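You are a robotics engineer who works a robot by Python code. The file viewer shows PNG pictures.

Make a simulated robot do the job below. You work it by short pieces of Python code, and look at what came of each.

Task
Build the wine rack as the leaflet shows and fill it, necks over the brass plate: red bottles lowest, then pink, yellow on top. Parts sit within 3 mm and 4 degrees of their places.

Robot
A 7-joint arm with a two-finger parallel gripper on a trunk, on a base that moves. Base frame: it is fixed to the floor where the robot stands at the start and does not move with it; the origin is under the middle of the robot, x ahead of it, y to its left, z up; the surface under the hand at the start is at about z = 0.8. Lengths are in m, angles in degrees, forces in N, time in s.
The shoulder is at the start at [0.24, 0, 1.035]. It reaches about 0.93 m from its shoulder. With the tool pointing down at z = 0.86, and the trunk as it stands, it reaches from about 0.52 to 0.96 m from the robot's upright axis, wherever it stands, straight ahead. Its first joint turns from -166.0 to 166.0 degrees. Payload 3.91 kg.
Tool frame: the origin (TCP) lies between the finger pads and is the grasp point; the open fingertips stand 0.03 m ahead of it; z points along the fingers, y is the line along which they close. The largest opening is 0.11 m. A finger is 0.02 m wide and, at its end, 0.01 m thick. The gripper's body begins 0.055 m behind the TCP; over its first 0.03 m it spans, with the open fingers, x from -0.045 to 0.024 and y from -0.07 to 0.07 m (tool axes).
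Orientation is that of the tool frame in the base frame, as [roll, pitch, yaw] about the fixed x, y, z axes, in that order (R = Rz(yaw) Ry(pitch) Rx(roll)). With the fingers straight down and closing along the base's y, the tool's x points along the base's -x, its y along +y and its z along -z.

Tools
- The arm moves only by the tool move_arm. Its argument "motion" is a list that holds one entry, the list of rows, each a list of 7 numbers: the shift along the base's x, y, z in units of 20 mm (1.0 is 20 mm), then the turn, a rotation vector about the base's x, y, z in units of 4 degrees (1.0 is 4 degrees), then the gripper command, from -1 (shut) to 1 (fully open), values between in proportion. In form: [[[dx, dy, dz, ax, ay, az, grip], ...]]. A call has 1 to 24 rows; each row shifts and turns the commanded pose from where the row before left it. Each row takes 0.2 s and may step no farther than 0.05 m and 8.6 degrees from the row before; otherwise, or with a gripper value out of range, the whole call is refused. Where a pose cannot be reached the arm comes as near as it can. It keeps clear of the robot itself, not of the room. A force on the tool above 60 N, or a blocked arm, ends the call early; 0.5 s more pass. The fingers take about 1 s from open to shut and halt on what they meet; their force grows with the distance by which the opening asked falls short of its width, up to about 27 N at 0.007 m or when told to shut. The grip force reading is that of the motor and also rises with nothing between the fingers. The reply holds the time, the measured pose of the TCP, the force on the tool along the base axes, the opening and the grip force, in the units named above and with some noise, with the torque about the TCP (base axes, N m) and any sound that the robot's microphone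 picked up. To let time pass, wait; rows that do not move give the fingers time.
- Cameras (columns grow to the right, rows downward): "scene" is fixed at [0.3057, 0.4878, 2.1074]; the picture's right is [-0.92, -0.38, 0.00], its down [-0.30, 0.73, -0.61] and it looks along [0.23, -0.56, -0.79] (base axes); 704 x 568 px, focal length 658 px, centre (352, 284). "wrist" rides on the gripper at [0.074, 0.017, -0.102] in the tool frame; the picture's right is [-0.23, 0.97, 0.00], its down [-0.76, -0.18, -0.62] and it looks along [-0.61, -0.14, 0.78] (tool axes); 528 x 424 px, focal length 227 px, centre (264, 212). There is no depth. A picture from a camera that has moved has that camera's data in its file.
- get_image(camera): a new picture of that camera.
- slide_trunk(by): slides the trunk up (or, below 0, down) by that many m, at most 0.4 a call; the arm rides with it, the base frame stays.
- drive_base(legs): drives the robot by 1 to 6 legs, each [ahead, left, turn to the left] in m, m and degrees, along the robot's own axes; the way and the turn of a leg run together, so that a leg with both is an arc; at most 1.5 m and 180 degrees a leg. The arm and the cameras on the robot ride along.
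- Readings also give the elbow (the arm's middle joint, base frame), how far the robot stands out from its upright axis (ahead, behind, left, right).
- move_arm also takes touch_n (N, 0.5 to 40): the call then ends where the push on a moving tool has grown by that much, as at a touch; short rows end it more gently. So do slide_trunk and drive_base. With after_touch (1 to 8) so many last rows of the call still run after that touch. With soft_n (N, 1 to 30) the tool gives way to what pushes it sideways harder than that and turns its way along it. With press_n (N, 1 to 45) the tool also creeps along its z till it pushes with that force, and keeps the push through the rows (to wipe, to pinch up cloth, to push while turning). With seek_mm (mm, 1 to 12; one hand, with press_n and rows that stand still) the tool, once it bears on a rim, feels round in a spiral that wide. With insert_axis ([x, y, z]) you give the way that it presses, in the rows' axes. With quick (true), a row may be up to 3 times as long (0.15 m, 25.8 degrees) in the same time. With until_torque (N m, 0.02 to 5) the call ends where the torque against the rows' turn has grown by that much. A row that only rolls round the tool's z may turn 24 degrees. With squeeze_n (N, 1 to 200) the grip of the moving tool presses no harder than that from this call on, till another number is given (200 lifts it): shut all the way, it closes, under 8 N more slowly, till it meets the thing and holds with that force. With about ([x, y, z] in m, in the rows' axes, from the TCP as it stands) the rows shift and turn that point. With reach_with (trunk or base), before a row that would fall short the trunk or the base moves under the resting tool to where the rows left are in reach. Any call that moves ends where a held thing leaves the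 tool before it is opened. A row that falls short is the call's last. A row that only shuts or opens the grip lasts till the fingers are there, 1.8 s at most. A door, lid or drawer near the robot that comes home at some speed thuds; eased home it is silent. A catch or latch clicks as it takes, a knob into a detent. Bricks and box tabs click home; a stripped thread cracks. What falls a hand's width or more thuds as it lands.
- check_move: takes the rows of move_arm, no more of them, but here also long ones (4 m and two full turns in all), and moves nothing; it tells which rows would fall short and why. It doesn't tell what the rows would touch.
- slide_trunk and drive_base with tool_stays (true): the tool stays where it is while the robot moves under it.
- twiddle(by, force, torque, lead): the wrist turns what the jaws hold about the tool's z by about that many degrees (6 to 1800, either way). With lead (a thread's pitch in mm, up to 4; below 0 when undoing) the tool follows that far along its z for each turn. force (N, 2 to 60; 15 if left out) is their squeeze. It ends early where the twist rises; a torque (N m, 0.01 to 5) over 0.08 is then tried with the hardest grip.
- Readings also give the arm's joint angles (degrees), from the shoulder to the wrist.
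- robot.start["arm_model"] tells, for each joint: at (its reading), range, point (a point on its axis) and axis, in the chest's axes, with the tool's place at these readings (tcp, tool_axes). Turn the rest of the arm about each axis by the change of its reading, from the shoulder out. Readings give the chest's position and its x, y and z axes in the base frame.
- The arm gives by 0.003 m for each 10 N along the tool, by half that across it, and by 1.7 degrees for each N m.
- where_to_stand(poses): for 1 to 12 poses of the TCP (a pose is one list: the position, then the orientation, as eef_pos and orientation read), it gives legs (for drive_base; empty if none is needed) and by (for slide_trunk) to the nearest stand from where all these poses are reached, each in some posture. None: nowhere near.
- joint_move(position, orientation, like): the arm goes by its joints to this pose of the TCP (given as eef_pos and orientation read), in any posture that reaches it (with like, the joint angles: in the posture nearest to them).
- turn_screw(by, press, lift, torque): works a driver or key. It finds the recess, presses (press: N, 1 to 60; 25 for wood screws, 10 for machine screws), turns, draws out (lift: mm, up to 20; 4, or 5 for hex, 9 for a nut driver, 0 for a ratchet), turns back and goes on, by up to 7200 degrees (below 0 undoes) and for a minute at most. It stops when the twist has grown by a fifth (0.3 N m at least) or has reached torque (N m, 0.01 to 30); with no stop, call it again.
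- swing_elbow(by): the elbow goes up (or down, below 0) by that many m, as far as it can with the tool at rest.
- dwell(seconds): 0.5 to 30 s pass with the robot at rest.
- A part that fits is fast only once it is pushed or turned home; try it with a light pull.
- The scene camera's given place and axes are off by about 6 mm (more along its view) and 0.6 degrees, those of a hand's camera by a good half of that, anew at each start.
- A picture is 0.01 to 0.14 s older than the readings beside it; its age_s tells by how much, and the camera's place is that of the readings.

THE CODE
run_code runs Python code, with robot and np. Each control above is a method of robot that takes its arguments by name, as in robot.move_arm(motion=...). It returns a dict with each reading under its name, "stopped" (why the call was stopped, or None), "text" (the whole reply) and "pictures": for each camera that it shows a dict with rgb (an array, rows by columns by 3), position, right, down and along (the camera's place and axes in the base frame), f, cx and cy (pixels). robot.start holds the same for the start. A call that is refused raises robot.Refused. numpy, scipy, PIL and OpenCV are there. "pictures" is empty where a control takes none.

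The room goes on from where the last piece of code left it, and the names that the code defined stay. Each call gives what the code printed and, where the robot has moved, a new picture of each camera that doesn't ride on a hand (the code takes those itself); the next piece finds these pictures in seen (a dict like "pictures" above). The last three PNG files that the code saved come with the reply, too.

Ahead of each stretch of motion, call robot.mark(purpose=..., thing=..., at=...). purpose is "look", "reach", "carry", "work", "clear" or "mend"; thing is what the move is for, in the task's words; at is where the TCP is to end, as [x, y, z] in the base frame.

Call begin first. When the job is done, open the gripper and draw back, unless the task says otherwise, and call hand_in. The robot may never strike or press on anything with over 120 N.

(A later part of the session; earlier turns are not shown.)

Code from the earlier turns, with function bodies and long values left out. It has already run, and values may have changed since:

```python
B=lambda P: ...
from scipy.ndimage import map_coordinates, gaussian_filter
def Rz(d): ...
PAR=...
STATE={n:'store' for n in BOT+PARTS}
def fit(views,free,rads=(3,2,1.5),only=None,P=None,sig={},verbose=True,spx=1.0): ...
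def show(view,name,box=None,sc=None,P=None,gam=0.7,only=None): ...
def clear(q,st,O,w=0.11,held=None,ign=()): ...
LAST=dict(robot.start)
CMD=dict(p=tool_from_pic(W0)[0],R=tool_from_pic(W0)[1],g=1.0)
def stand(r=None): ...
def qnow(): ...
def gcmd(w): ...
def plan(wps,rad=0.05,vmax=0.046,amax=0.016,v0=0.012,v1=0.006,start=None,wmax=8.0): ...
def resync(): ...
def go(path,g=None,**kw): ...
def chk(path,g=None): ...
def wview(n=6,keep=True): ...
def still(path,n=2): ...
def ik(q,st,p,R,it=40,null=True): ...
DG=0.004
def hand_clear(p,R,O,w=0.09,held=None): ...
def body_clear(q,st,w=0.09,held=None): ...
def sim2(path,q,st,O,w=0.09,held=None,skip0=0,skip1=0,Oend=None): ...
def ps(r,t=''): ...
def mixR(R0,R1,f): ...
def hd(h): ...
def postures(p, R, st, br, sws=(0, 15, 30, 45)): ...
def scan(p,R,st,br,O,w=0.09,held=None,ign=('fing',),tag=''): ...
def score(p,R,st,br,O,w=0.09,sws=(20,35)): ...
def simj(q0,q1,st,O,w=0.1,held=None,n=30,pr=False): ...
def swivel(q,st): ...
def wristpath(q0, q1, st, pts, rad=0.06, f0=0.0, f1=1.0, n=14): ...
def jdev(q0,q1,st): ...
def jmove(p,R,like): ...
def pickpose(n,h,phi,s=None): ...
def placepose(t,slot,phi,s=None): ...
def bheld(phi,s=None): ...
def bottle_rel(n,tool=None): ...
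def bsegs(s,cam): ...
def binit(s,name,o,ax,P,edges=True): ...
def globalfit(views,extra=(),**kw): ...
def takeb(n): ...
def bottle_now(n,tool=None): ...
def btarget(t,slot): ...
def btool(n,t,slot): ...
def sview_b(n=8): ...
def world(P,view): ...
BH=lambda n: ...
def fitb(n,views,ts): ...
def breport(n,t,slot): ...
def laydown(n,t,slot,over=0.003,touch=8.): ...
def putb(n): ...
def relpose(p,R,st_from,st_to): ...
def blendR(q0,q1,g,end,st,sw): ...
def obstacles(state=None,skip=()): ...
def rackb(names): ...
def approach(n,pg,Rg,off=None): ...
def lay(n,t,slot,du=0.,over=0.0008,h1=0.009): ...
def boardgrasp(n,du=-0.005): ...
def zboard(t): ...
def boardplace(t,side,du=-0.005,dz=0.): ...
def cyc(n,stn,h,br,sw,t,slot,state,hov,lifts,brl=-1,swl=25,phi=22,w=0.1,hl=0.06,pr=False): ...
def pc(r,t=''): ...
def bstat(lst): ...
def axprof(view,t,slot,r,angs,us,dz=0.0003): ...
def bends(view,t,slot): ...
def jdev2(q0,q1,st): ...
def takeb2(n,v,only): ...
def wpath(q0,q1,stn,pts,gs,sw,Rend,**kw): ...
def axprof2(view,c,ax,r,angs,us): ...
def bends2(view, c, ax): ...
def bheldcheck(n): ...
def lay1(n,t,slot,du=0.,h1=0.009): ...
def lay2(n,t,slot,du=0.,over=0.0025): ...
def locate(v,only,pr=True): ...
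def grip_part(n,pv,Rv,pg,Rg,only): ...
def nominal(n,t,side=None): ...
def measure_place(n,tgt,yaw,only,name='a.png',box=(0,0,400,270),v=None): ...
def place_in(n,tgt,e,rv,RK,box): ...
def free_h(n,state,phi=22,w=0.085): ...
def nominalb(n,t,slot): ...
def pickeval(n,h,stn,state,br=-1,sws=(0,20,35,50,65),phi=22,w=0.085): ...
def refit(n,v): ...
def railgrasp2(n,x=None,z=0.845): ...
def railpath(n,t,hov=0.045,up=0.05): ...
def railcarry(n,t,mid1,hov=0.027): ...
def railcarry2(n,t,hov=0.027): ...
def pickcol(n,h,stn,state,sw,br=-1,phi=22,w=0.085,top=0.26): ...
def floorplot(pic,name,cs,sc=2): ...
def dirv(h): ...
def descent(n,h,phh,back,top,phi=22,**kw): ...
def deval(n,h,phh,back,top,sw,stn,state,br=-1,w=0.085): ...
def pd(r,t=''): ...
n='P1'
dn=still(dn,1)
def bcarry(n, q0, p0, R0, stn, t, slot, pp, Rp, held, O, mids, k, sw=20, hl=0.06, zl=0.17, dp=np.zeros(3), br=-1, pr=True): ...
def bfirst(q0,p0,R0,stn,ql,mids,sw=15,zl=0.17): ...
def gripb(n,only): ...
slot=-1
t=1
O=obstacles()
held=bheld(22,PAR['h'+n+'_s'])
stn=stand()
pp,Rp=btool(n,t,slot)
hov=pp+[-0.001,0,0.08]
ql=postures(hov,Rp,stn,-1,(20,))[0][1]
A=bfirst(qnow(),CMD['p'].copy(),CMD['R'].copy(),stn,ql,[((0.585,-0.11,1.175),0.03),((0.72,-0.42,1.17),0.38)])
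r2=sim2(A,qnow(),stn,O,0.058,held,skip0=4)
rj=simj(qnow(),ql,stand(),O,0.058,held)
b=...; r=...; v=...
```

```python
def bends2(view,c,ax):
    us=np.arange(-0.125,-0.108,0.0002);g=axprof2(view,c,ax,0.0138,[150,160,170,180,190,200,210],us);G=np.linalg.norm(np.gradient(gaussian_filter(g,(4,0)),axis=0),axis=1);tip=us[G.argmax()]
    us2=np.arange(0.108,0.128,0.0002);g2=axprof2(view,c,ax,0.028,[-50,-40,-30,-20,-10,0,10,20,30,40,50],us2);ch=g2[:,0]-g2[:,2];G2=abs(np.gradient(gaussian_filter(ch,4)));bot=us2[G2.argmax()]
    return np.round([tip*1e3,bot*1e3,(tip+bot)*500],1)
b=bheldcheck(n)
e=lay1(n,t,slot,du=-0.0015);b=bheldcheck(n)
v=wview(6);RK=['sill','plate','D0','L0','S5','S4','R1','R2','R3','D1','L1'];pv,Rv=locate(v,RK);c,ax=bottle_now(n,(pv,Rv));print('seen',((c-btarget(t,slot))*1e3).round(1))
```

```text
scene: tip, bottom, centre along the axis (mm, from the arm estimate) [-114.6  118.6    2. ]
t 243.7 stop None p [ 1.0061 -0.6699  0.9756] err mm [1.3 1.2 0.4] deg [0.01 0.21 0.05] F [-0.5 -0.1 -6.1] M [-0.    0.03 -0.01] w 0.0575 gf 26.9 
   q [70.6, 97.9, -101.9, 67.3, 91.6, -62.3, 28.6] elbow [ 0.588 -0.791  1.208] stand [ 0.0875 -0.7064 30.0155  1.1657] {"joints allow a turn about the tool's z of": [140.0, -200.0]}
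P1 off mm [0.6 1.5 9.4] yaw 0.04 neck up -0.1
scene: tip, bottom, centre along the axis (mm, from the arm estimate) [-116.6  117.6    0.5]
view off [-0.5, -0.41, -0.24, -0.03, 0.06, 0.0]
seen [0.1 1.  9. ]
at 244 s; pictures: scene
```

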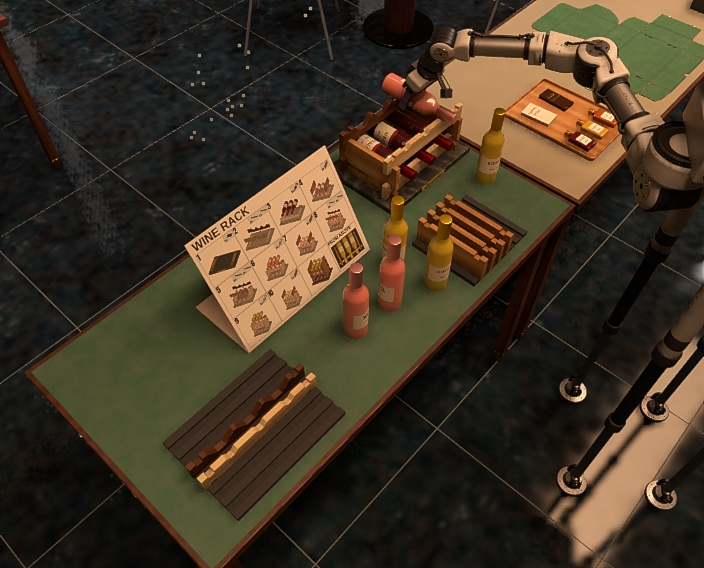

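```python
e=lay2(n,t,slot,du=-0.0008,over=0.004)
s=sview_b(12);print('scene',bends2(s,btarget(t,slot)+[0,0,0.0003],Rz(PAR['K_a'])@[1,0,0]))
def laid(n,t,slot,du):
    nominalb(n,t,slot);PAR[f'k{n}_u']+=du;STATE[n]='rack'
st_=dict(STATE);st_[n]='rack';nominalb(n,t,slot);O=obstacles(st_)
p1=CMD['p'].copy();R0=CMD['R'].copy()
ph,Rh,dn=descent('P3',0,45,0.05,0.225);qh=postures(ph,Rh,stand(),-1,(24,))[0][1]
for end in((0,0,0.085),(-0.02,0.02,0.12)):
    lift=plan([(p1+[0,0,0.06],R0),(p1+end,R0)],v0=0.01,v1=0.015);r1=sim2(lift,qnow(),stand(),O,0.085,skip0=3);ps(r1,'lift')
    ps(simj(r1['q'],qh,stand(),O,0.085,pr=True),'  j');print('  dev',jdev(r1['q'],qh,stand()))
```

```text
t 245.2 stop None p [ 1.0024 -0.6714  0.9677] err mm [-1.   1.2  5.4] deg [0.21 0.22 0.11] F [4.7 1.4 1.9] M [ 0.04  0.18 -0.01] w 0.0575 gf 27.4 
   q [70.9, 97.5, -103.0, 67.9, 91.6, -61.1, 28.8] elbow [ 0.589 -0.793  1.205] stand [ 0.0873 -0.7051 30.0211  1.1669] {'mean force': [1.77, 1.0, 0.76], "joints allow a turn about the tool's z of": [140.0, -200.0]}
P1 off mm [-3.1 -0.   1.5] yaw 0.06 neck up 0.01
scene [-118.6  115.4   -1.6]
lift {'q': [71.0, 103.0, -99.0, 67.0, 96.0, -67.0, 27.0], 'worst': (0.022, 'palm', 'P1', 0), 'self': (0.077, 'upper', 'self', 4), 'err': np.float64(0.0), 'dq': 2, 'n': 5, 'lim': 21}
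[[ 1.003 -0.673  1.047]
 [ 0.988 -0.593  1.053]
 [ 0.964 -0.519  1.059]
 [ 0.932 -0.452  1.066]
 [ 0.895 -0.392  1.072]
 [ 0.852 -0.34   1.079]
 [ 0.806 -0.295  1.086]
 [ 0.758 -0.257  1.094]
 [ 0.708 -0.227  1.102]
 [ 0.657 -0.204  1.11 ]]
  j {'q': [25.0, 117.0, -92.0, 115.0, 74.0, -99.0, -61.0], 'worst': (0.009, 'fing', 'Y2', np.float64(0.66)), 'self': (0.077, 'upper', 'self', np.float64(0.0)), 'len': np.float64(0.651), 'straight': np.float64(0.617), 'zmin': np.float64(1.047)}
  dev 0.089
lift {'q': [73.0, 107.0, -97.0, 72.0, 97.0, -69.0, 31.0], 'worst': (0.023, 'palm', 'P1', 0), 'self': (0.069, 'upper', 'self', 5), 'err': np.float64(0.0), 'dq': 3, 'n': 6, 'lim': 17}
[[ 0.983 -0.653  1.082]
 [ 0.967 -0.578  1.083]
 [ 0.943 -0.51   1.084]
 [ 0.913 -0.447  1.086]
 [ 0.878 -0.391  1.089]
 [ 0.839 -0.341  1.092]
 [ 0.796 -0.297  1.096]
 [ 0.751 -0.26   1.101]
 [ 0.704 -0.23   1.106]
 [ 0.656 -0.205  1.112]]
  j {'q': [25.0, 117.0, -92.0, 115.0, 74.0, -99.0, -61.0], 'worst': (0.017, 'fing', 'Y2', np.float64(0.66)), 'self': (0.069, 'upper', 'self', np.float64(0.0)), 'len': np.float64(0.614), 'straight': np.float64(0.586), 'zmin': np.float64(1.082)}
  dev 0.079
at 245 s; pictures: scene
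```

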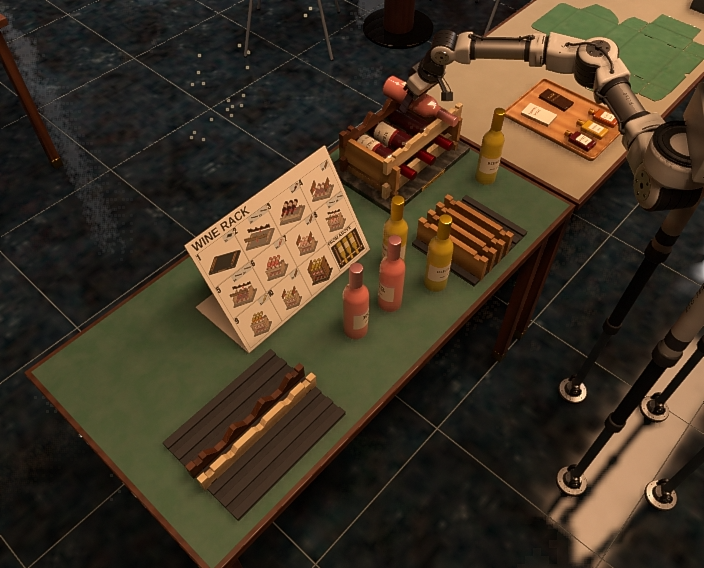

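```python
v=wview(8);pv,Rv=locate(v,RK);c,ax=bottle_now(n,(pv,Rv));print('seen',((c-btarget(t,slot))*1e3).round(1));show(v,'a.png',gam=0.7)
s=sview_b(16);Q=dict(PAR);fit([s],['kD1_u','kL1_u','kL0_u','kS4_u','kS5_u'],only=['D1','L1','L0','S4','S5'],P=Q,rads=(1,0.7,0.5));print([round(PAR[k],4) for k in['kD1_u','kL1_u','kL0_u','kS4_u','kS5_u']])
show(s,'b.png',(325,50,485,200),gam=0.7)
```

```text
view off [0.72, -0.09, -1.21, -0.08, 0.1, 0.09]
seen [-2.5 -0.1  0.2]
n [307] med|e| [0.13]
kD1_u=1.0568±0.0007, kL1_u=0.9015±0.0005, kL0_u=0.9013±0.0007, kS4_u=0.9798±0.0010, kS5_u=0.9789±0.0012
[np.float64(1.0558), np.float64(0.9008), np.float64(0.9008), np.float64(0.9789), np.float64(0.9777)]
at 245 s; pictures: a.png, b.png
```

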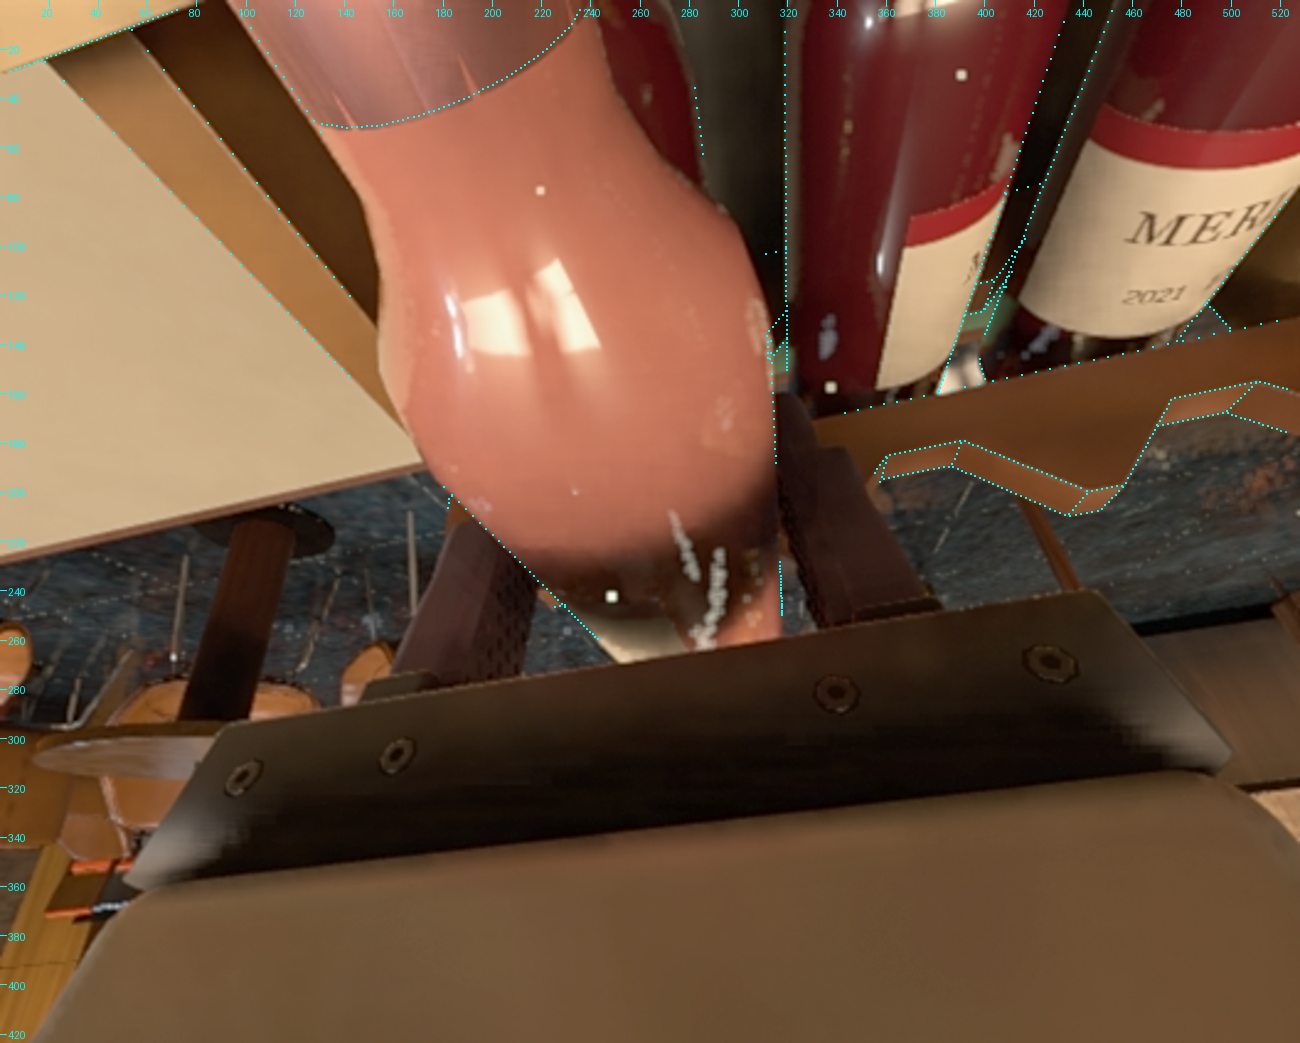

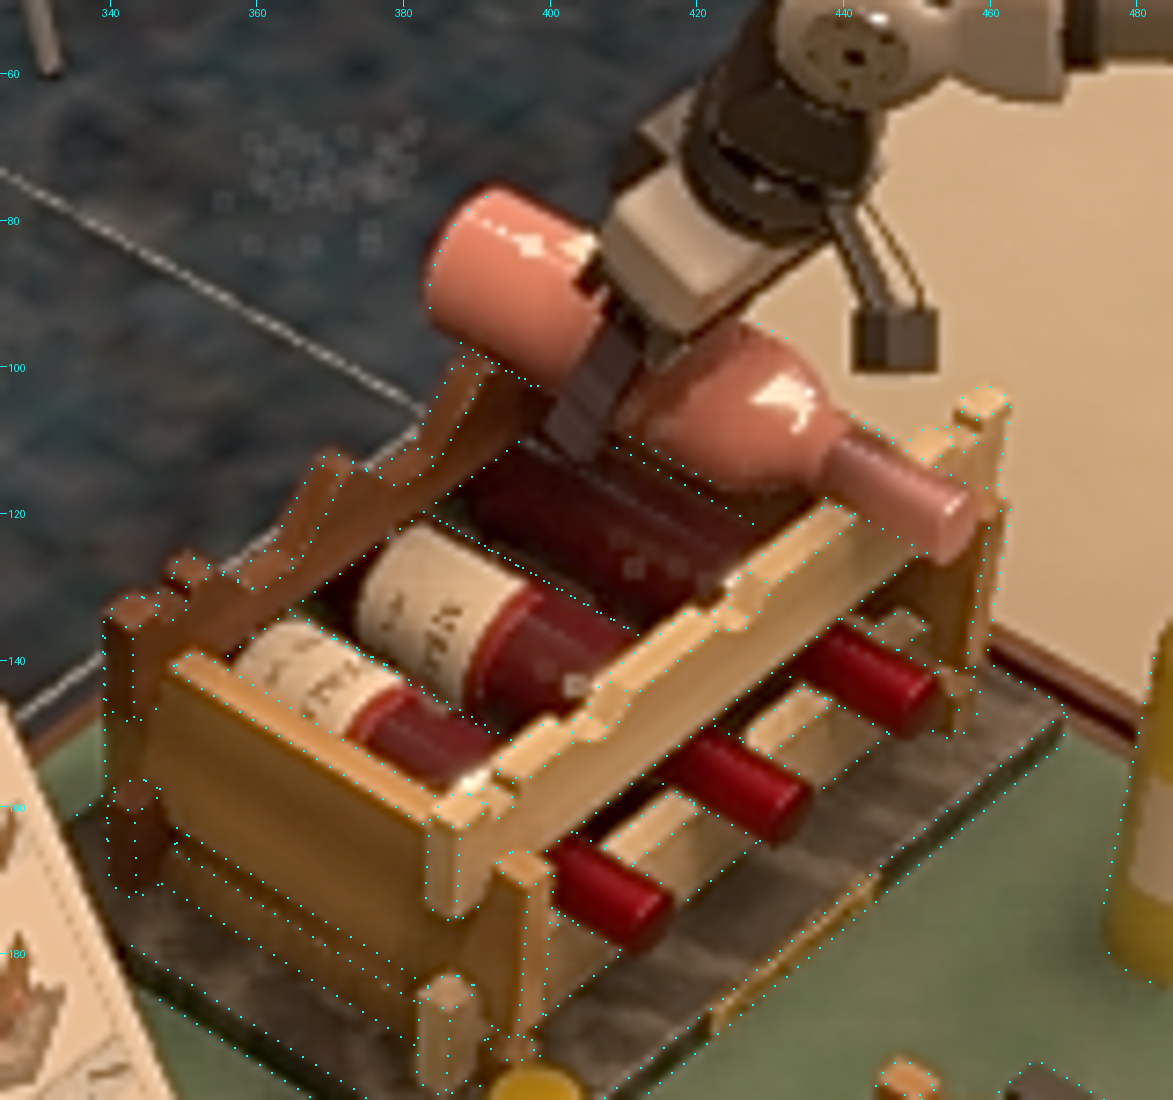

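```python
p1=CMD['p'].copy();R0=CMD['R'].copy()
r=go(still([(p1+[0.0008,0,0.003],R0),(p1+[0.0018,0,0.0035],R0),(p1+[0.0018,0,0.002],R0)],2))
def bseen(n,t,slot):
    v=wview(8);pv,Rv=locate(v,RK,pr=False);c,ax=bottle_now(n,(pv,Rv));e=c-btarget(t,slot)
    s=sview_b(12);b=bends2(s,btarget(t,slot)+[0,e[1],max(e[2],0.0003)],Rz(PAR['K_a'])@[1,0,0]);print('hand cam',(e*1e3).round(1),'scene',(b-0.9).round(1));return e,b
e,b=bseen(n,t,slot)
```

```text
t 246.3 stop None p [ 1.0024 -0.6725  0.9673] err mm [-2.9  0.1  3. ] deg [0.12 0.23 0.03] F [-1.8  1.1 -5.4] M [0.03 0.04 0.  ] w 0.0575 gf 27.1 
   q [70.8, 97.5, -102.9, 67.7, 91.5, -61.2, 28.8] elbow [ 0.587 -0.792  1.204] stand [ 0.0875 -0.7051 30.0155  1.1668] {'mean force': [-0.25, 1.8, -4.39], "joints allow a turn about the tool's z of": [140.0, -200.0]}
hand cam [-2.9 -0.2  0.3] scene [-118.5  115.3   -1.6]
at 246 s; pictures: scene
```

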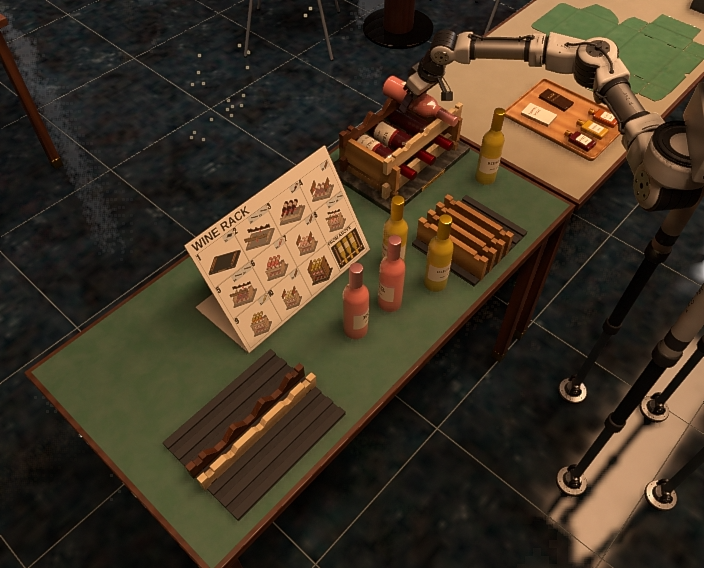

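```python
p1=CMD['p'].copy()
r=go(still([(p1+[0.0016,0,0.0005],R0)],2))
e,b=bseen(n,t,slot)
```

```text
t 247.0 stop None p [ 1.0042 -0.6722  0.9655] err mm [-2.6  0.4  0.8] deg [0.19 0.23 0.03] F [-1.2  1.7 -3.4] M [ 0.04  0.04 -0.06] w 0.0575 gf 27.1 
   q [70.7, 97.4, -102.8, 67.4, 91.6, -61.3, 28.7] elbow [ 0.59  -0.795  1.208] stand [ 0.0874 -0.705  30.0155  1.1669] {'mean force': [-0.48, 2.05, -3.26], "joints allow a turn about the tool's z of": [140.0, -200.0]}
hand cam [-1.3 -0.4 -0. ] scene [-117.9  116.5   -0.7]
at 247 s; pictures: scene
```

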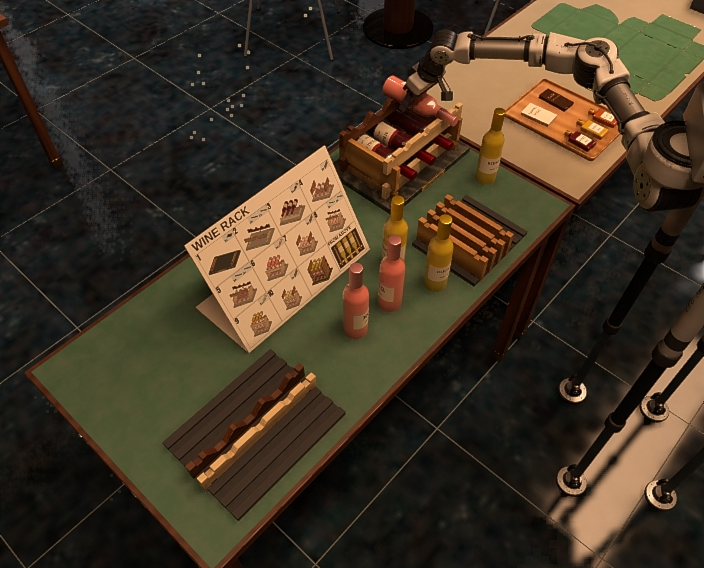

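```python
laid(n,t,slot,-0.001);O=obstacles();p1=CMD['p'].copy();R0=CMD['R'].copy();stn=stand()
def reachplan(nn,h,ends,tops,sw=23,phh=45,back=0.05,w=0.085,br=-1):
    out=[]
    for end in ends:
        lift=plan([(p1+[0,0,0.075],R0),(p1+end,R0)],v0=0.01,v1=0.015,rad=0.035);r1=sim2(lift,qnow(),stn,O,w,skip0=3)
        for top in tops:
            ph,Rh,dn=descent(nn,h,phh,back,top);P_=postures(ph,Rh,stn,br,(sw,))
            if not P_: continue
            qh=P_[0][1];rj=simj(r1['q'],qh,stn,O,w);print(end,top,'lift lim',r1['lim'],r1['self'][0],'j',rj['worst'],rj['self'][0],rj['len'],jdev(r1['q'],qh,stn));pd(deval(nn,h,phh,back,top,sw,stn,STATE,br=br),'     ')
reachplan('P3',0,[(-0.04,0.04,0.16),(-0.08,0.06,0.18)],[0.235,0.255])
```

```text
(-0.04, 0.04, 0.16) 0.235 lift lim 14 0.063 j (0.036, 'fing', 'Y2', np.float64(0.66)) 0.063 0.584 0.072
      {'qh': [25, 116, -90, 115, 74, -100, -62], 'qg': [7, 101, -132, 108, 40, -99, -36], 'swg': 36, 'lim': 8, 'arm': (0.04, 'fore', 'Y1'), 'all': (0.023, 'palm', 'Y1', 7), 'own': (0.014, 'fing', 'P3'), 'self': 0.114}
(-0.04, 0.04, 0.16) 0.255 lift lim 14 0.063 j (0.05, 'fing', 'Y2', np.float64(0.62)) 0.063 0.584 0.072
      {'qh': [26, 118, -88, 114, 76, -101, -64], 'qg': [7, 101, -132, 108, 40, -99, -36], 'swg': 36, 'lim': 6, 'arm': (0.04, 'fore', 'Y1'), 'all': (0.023, 'palm', 'Y1', 8), 'own': (0.014, 'fing', 'P3'), 'self': 0.112}
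(-0.08, 0.06, 0.18) 0.235 lift lim 13 0.055 j (0.044, 'fing', 'Y2', np.float64(0.62)) 0.055 0.539 0.062
      {'qh': [25, 116, -90, 115, 74, -100, -62], 'qg': [7, 101, -132, 108, 40, -99, -36], 'swg': 36, 'lim': 8, 'arm': (0.04, 'fore', 'Y1'), 'all': (0.023, 'palm', 'Y1', 7), 'own': (0.014, 'fing', 'P3'), 'self': 0.114}
(-0.08, 0.06, 0.18) 0.255 lift lim 13 0.055 j (0.057, 'fing', 'Y2', np.float64(0.62)) 0.055 0.539 0.062
      {'qh': [26, 118, -88, 114, 76, -101, -64], 'qg': [7, 101, -132, 108, 40, -99, -36], 'swg': 36, 'lim': 6, 'arm': (0.04, 'fore', 'Y1'), 'all': (0.023, 'palm', 'Y1', 8), 'own': (0.014, 'fing', 'P3'), 'self': 0.112}
at 247 s; pictures: none, as the robot has not moved
```

```python
def release_to(nn,h,end,top,sw,w0,phh=45,back=0.05,w=0.085,thing='pink bottle',thing2='pink bottle',br=-1,mincl=0.04):
    global p1,R0
    p1=CMD['p'].copy();R0=CMD['R'].copy();O=obstacles()
    lift=plan([(p1+[0,0,0.08],R0),(p1+end,R0)],v0=0.01,v1=0.015,rad=0.035);ph,Rh,dn=descent(nn,h,phh,back,top)
    robot.mark(purpose='clear',thing=thing,at=B(p1+[0,0,0.07]).tolist())
    r=go([(p1,R0)],gcmd(w0))
    robot.mark(purpose='reach',thing=thing2,at=B(pickpose(nn,h,22)[0]).tolist())
    r=go(lift,[gcmd(w0)]*4+[gcmd(w)]*(len(lift)-4))
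    v=wview(6);s=sview_b(12)
    qh=postures(ph,Rh,stand(),br,(sw,))[0][1];rj=simj(qnow(),qh,stand(),O,w);ps(rj,'j');assert rj['worst'][0]>mincl
    r=jmove(ph,Rh,qh);return v,s,dn
v,s,dn=release_to('P3',-3,np.array((-0.06,0.05,0.17)),0.25,22,0.072)
print('scene',bends2(s,btarget(t,slot)+[0,0,0.0003],Rz(PAR['K_a'])@[1,0,0])-0.9);show(v,'a.png',gam=0.7)
n='P3';h=-3;O=obstacles();Ox=obstacles(skip=[n]);dn=still(dn,1)
v=wview(8);show(v,'b.png',gam=0.7)
rd=sim2(dn,qnow(),stand(),Ox,0.085);ps(rd,'down');print([clear(q,stand(),O,0.085,None,('fing','palm','cam','body')) for q in rd['Q'][3:]],[hand_clear(a,b,O,0.085)[::2] for a,b in dn])
```

```text
t 249.1 stop None p [ 1.0045 -0.6721  0.9655] err mm [-2.4  0.6  0.7] deg [0.17 0.21 0.01] F [-0.9 -0.  -0.1] M [-0.05 -0.02  0.03] w 0.0726 gf 0.0 
   q [70.6, 97.3, -102.8, 67.3, 91.5, -61.3, 28.7] elbow [ 0.588 -0.795  1.205] stand [ 0.0872 -0.7052 30.0155  1.1669] {'mean force': [-0.29, 0.23, -1.22], "joints allow a turn about the tool's z of": [140.0, -200.0]}
t 251.0 stop None p [ 0.9466 -0.6216  1.1343] err mm [-0.2  1.  -0.4] deg [ 0.16 -0.02  0.05] F [-0.9  0.1  0.5] M [ 0.02 -0.03  0.  ] w 0.0846 gf 0.1 
   q [75.6, 110.0, -90.1, 80.3, 96.7, -75.0, 36.9] elbow [ 0.557 -0.803  1.292] stand [ 0.0873 -0.7055 30.0155  1.1672] {"joints allow a turn about the tool's z of": [130.0, -210.0]}
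j {'q': [24.0, 116.0, -89.0, 112.0, 76.0, -104.0, -62.0], 'worst': (0.048, 'fing', 'Y2', np.float64(0.62)), 'self': (0.06, 'upper', 'self', np.float64(0.0)), 'len': np.float64(0.563), 'straight': np.float64(0.541), 'zmin': np.float64(1.126)}
t 253.6 stop None p [ 0.625  -0.1879  1.1409] err mm [ 1.4  0.9 -0. ] deg [ 0.08 -0.15  0.08] F [ 0.   0.8 -0.1] M [-0.02 -0.02  0.04] w 0.0846 gf 0.1 
   q [23.7, 114.7, -87.8, 112.3, 74.4, -105.5, -62.5] elbow [ 0.618 -0.512  1.318] stand [ 0.0875 -0.7055 30.0155  1.1659] {}
scene [-117.9  116.1   -0.9]
down {'q': [5.0, 102.0, -132.0, 106.0, 44.0, -100.0, -35.0], 'worst': (0.026, 'palm', 'Y1', 7), 'self': (0.114, 'upper', 'self', 0), 'err': np.float64(0.0), 'dq': 10, 'n': 10, 'lim': 10}
[(0.112, 'flange', 'P3'), (0.098, 'fore', 'Y1'), (0.077, 'fore', 'Y1'), (0.06, 'fore', 'Y1'), (0.05, 'fore', 'Y1'), (0.045, 'fore', 'Y1'), (0.044, 'fore', 'Y1')] [(0.08, 'P3'), (0.057, 'P3'), (0.035, 'P3'), (0.027, 'P3'), (0.016, 'P3'), (0.014, 'P3'), (0.014, 'P3'), (0.014, 'P3'), (0.014, 'P3'), (0.014, 'P3')]
at 254 s; pictures: scene, a.png, b.png
```

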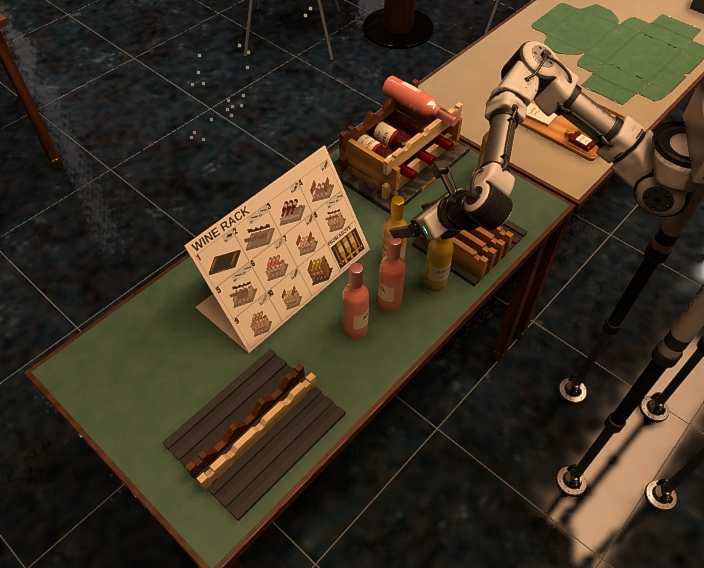

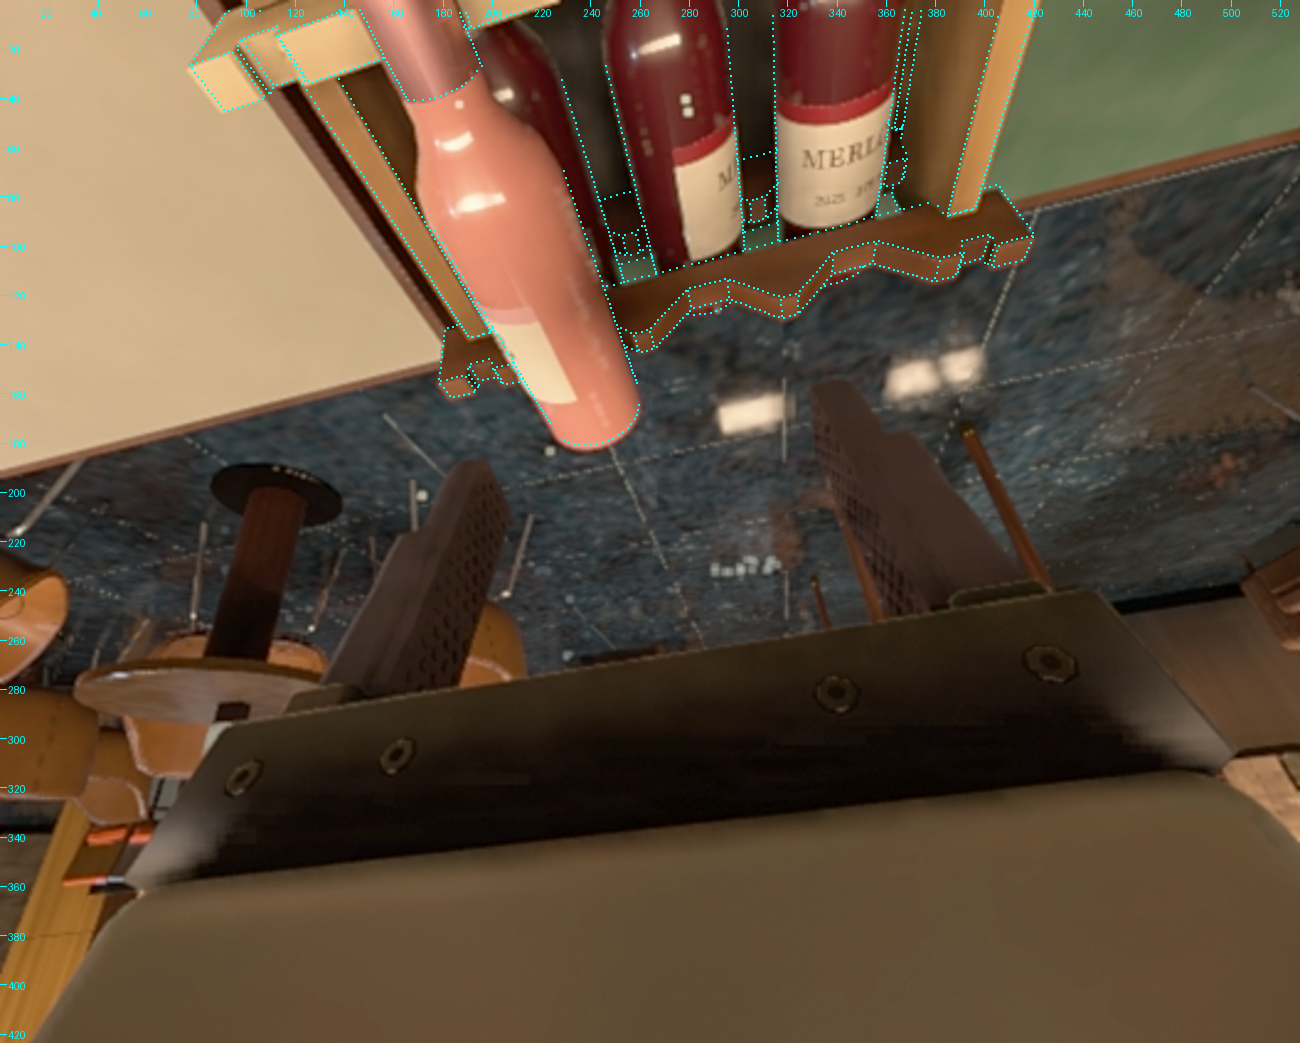

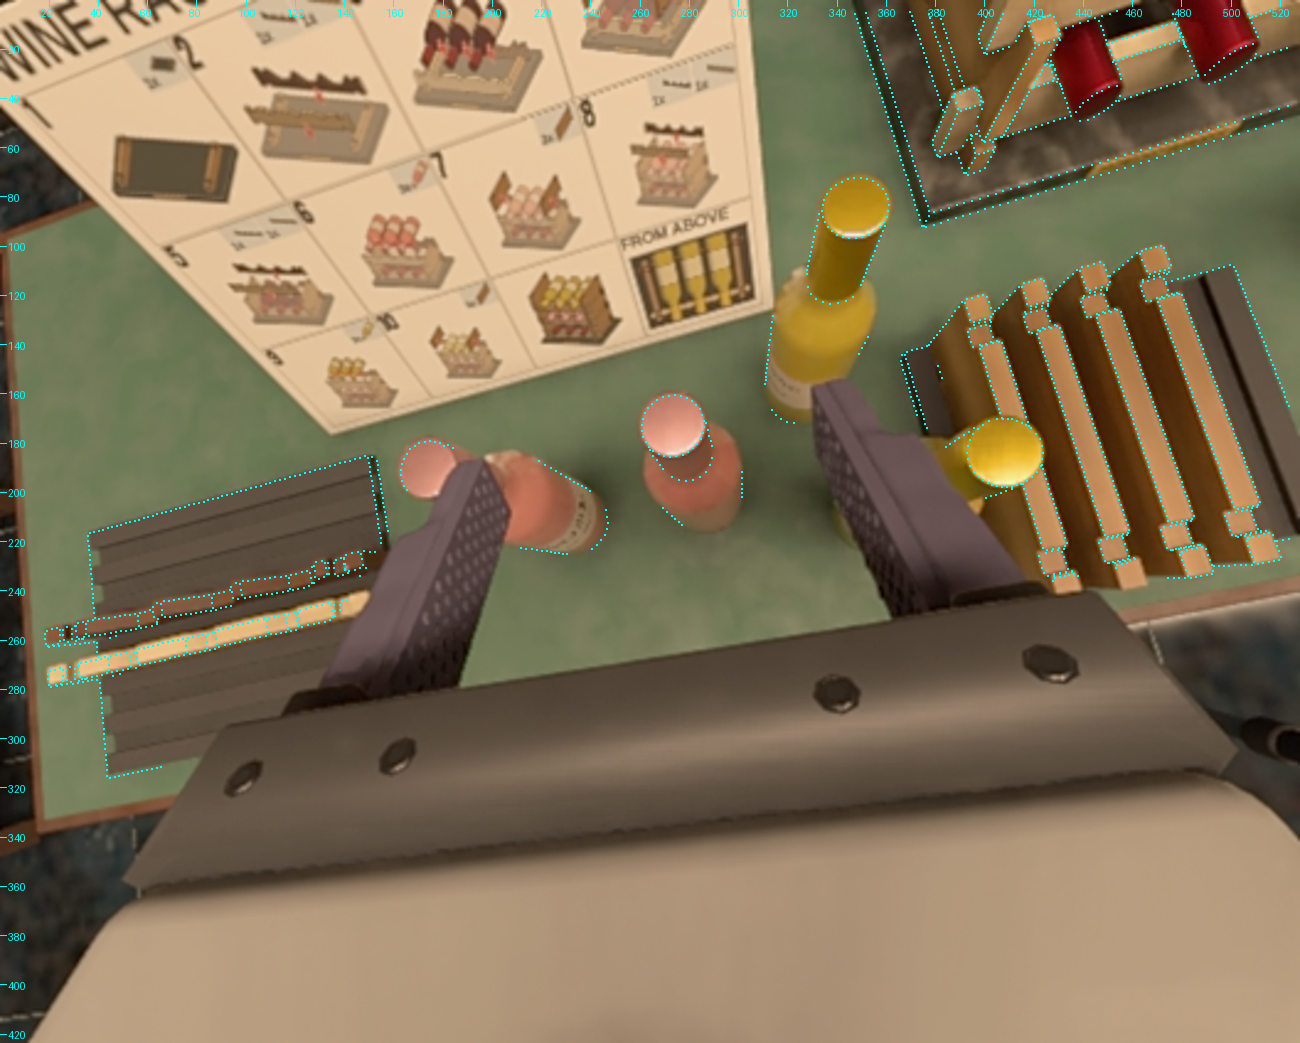

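```python
pg,Rg=pickpose(n,h,22)
dn=still(descent(n,h,45,0.05,0.25,vmax=0.036)[2],1)
r=go(dn);b=bottle_rel(n);print((b*1e3).round(1),clear(qnow(),stand(),Ox,0.085,None,('fing','palm','cam','body')))
v=wview(6);show(v,'a.png',gam=0.7);s=sview_b(6);show(s,'b.png',(320,130,560,370),gam=0.7)
```

```text
t 256.0 stop None p [ 0.673  -0.1906  0.8901] err mm [-0.6  0.8 -0.8] deg [ 0.2  -0.08  0.04] F [-0.1  0.1  0.2] M [-0.02 -0.02 -0.01] w 0.0846 gf 0.0 
   q [9.7, 96.6, -126.7, 106.5, 37.9, -103.9, -39.6] elbow [ 0.624 -0.433  1.184] stand [ 0.0886 -0.7061 30.0155  1.1661] {"joints allow a turn about the tool's z of": [290.0, -140.0]}
[1.  0.8 4.2] (0.029, 'fore', 'Y1')
at 256 s; pictures: scene, a.png, b.png
```

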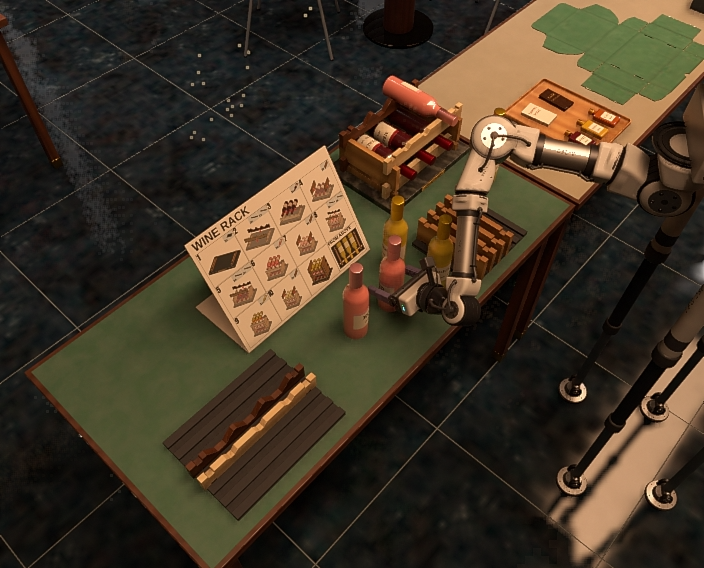

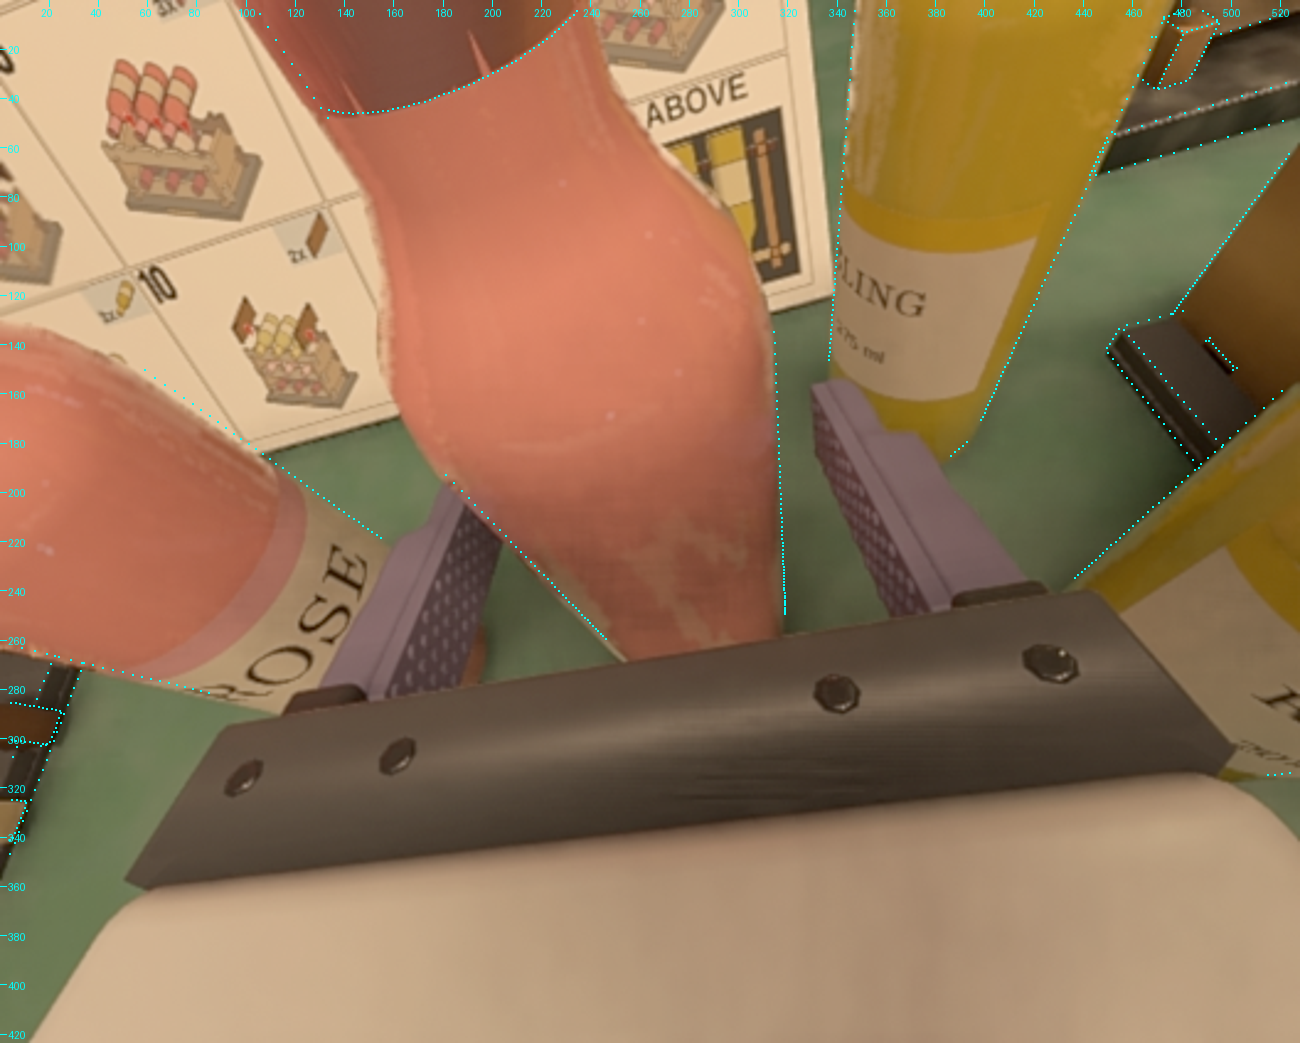

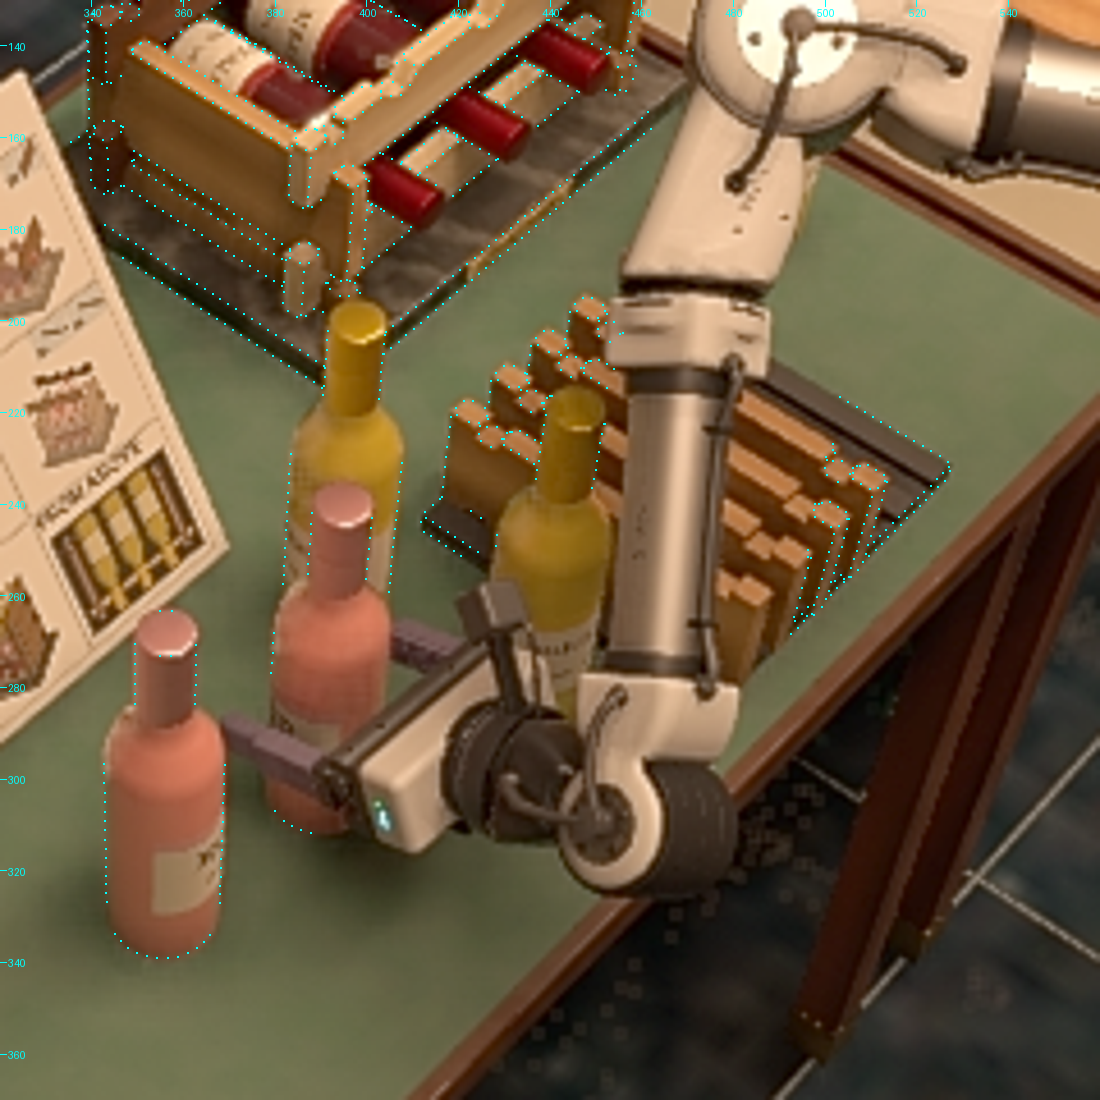

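```python
vref=gripb(n,['S0','P2','Y2','Y1','plate','sill'])
slot=1;t=1;O=obstacles();held=bheld(22,PAR['h'+n+'_s']);stn=stand()
pp,Rp=btool(n,t,slot);hov=pp+[-0.001,0,0.08];ql=postures(hov,Rp,stn,-1,(20,))[0][1]
def bfirst2(q0,p0,R0,stn,ql,mids,yaw=12,sw=15,zl=0.17):
    q1=q0;Rl=Rz(yaw)@R0
    for f in np.linspace(0.2,1,5): q1,_=ik(q1,stn,p0+[0,0,0.25*f],mixR(R0,Rl,f))
    W=[(np.array(p,float),blendR(q1,ql,g,np.array(p,float),stn,sw) if g>0 else Rl) for p,g in mids]
    return plan([(p0+[0,0,zl],mixR(R0,Rl,0.3))]+W,start=(p0,R0),rad=[0.05]+[0.06]*(len(W)-1),v0=0.006,v1=0.018,amax=0.013,vmax=0.045,wmax=8.3)
A=bfirst2(qnow(),CMD['p'].copy(),CMD['R'].copy(),stn,ql,[((0.672,-0.195,1.18),0.0),((0.73,-0.43,1.175),0.3)],yaw=14)
r2=sim2(A,qnow(),stn,O,0.058,held,skip0=4);ps(r2);print(r2['Q'].round(0));print([hand_clear(a,b,O,0.058,held)[::2] for a,b in A]);ps(simj(r2['q'],ql,stn,O,0.058,held),'j');chk(A)
```

```text
t 257.8 stop None p [ 0.6738 -0.191   0.8907] err mm [-0.2  1.2 -1. ] deg [0.16 0.05 0.05] F [ 0.3  0.2 -0.7] M [0.01 0.01 0.01] w 0.0578 gf 26.8 
   q [9.9, 96.7, -126.6, 106.6, 37.9, -103.8, -39.7] elbow [ 0.625 -0.434  1.188] stand [ 0.0887 -0.706  30.0155  1.166 ] {'mean force': [-0.04, 0.0, -0.11], "joints allow a turn about the tool's z of": [290.0, -140.0]}
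in hand s 0.0878 c [0.     0.0005 0.0038] ax [ 0.9268 -0.0027 -0.3756]
view off [0.0008, -0.0004, 0.0007, -0.0039, -0.0016, 0.0014]
s seen 0.0882 s by height 0.089 [0.0882, -0.0003, 0.0024, 22.0569, 0.0]
 {'q': [71.0, 100.0, -70.0, 137.0, 55.0, -99.0, -41.0], 'worst': (0.024, 'palm', 'Y1', 1), 'self': (0.077, 'upper', 'self', 15), 'err': np.float64(0.0), 'dq': 9, 'n': 16, 'lim': 9}
[[   9.   99. -127.  108.   39. -103.  -39.]
 [  10.  102. -126.  110.   42. -103.  -40.]
 [  11.  107. -124.  112.   44. -102.  -41.]
 [  14.  111. -119.  115.   47. -102.  -45.]
 [  18.  114. -113.  117.   48. -102.  -50.]
 [  23.  115. -105.  119.   47. -103.  -57.]
 [  28.  115.  -97.  121.   47. -102.  -65.]
 [  34.  113.  -88.  124.   47. -103.  -68.]
 [  41.  112.  -84.  127.   48. -103.  -63.]
 [  46.  111.  -81.  130.   50. -103.  -57.]
 [  52.  109.  -79.  133.   51. -102.  -51.]
 [  58.  107.  -76.  135.   53. -101.  -47.]
 [  63.  105.  -74.  136.   54. -101.  -44.]
 [  67.  103.  -72.  137.   54. -100.  -42.]
 [  69.  101.  -71.  137.   55. -100.  -41.]
 [  71.  100.  -70.  137.   55.  -99.  -41.]]
[(0.01, 'table'), (0.024, 'Y1'), (0.026, 'Y1'), (0.031, 'Y1'), (0.04, 'Y1'), (0.051, 'Y1'), (0.074, 'P2'), (0.076, 'Y2'), (0.062, 'Y2'), (0.053, 'Y2'), (0.052, 'Y2'), (0.058, 'Y2'), (0.068, 'Y2'), (0.08, 'Y2'), (0.091, 'Y2'), (0.098, 'Y2')]
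j {'q': [56.0, 106.0, -103.0, 67.0, 96.0, -67.0, 42.0], 'worst': (0.052, 'held', 'D1', np.float64(0.86)), 'self': (0.077, 'upper', 'self', np.float64(0.0)), 'len': np.float64(0.331), 'straight': np.float64(0.314), 'zmin': np.float64(1.044)}
check: every row is in reach
at 258 s; pictures: scene, a.png
```

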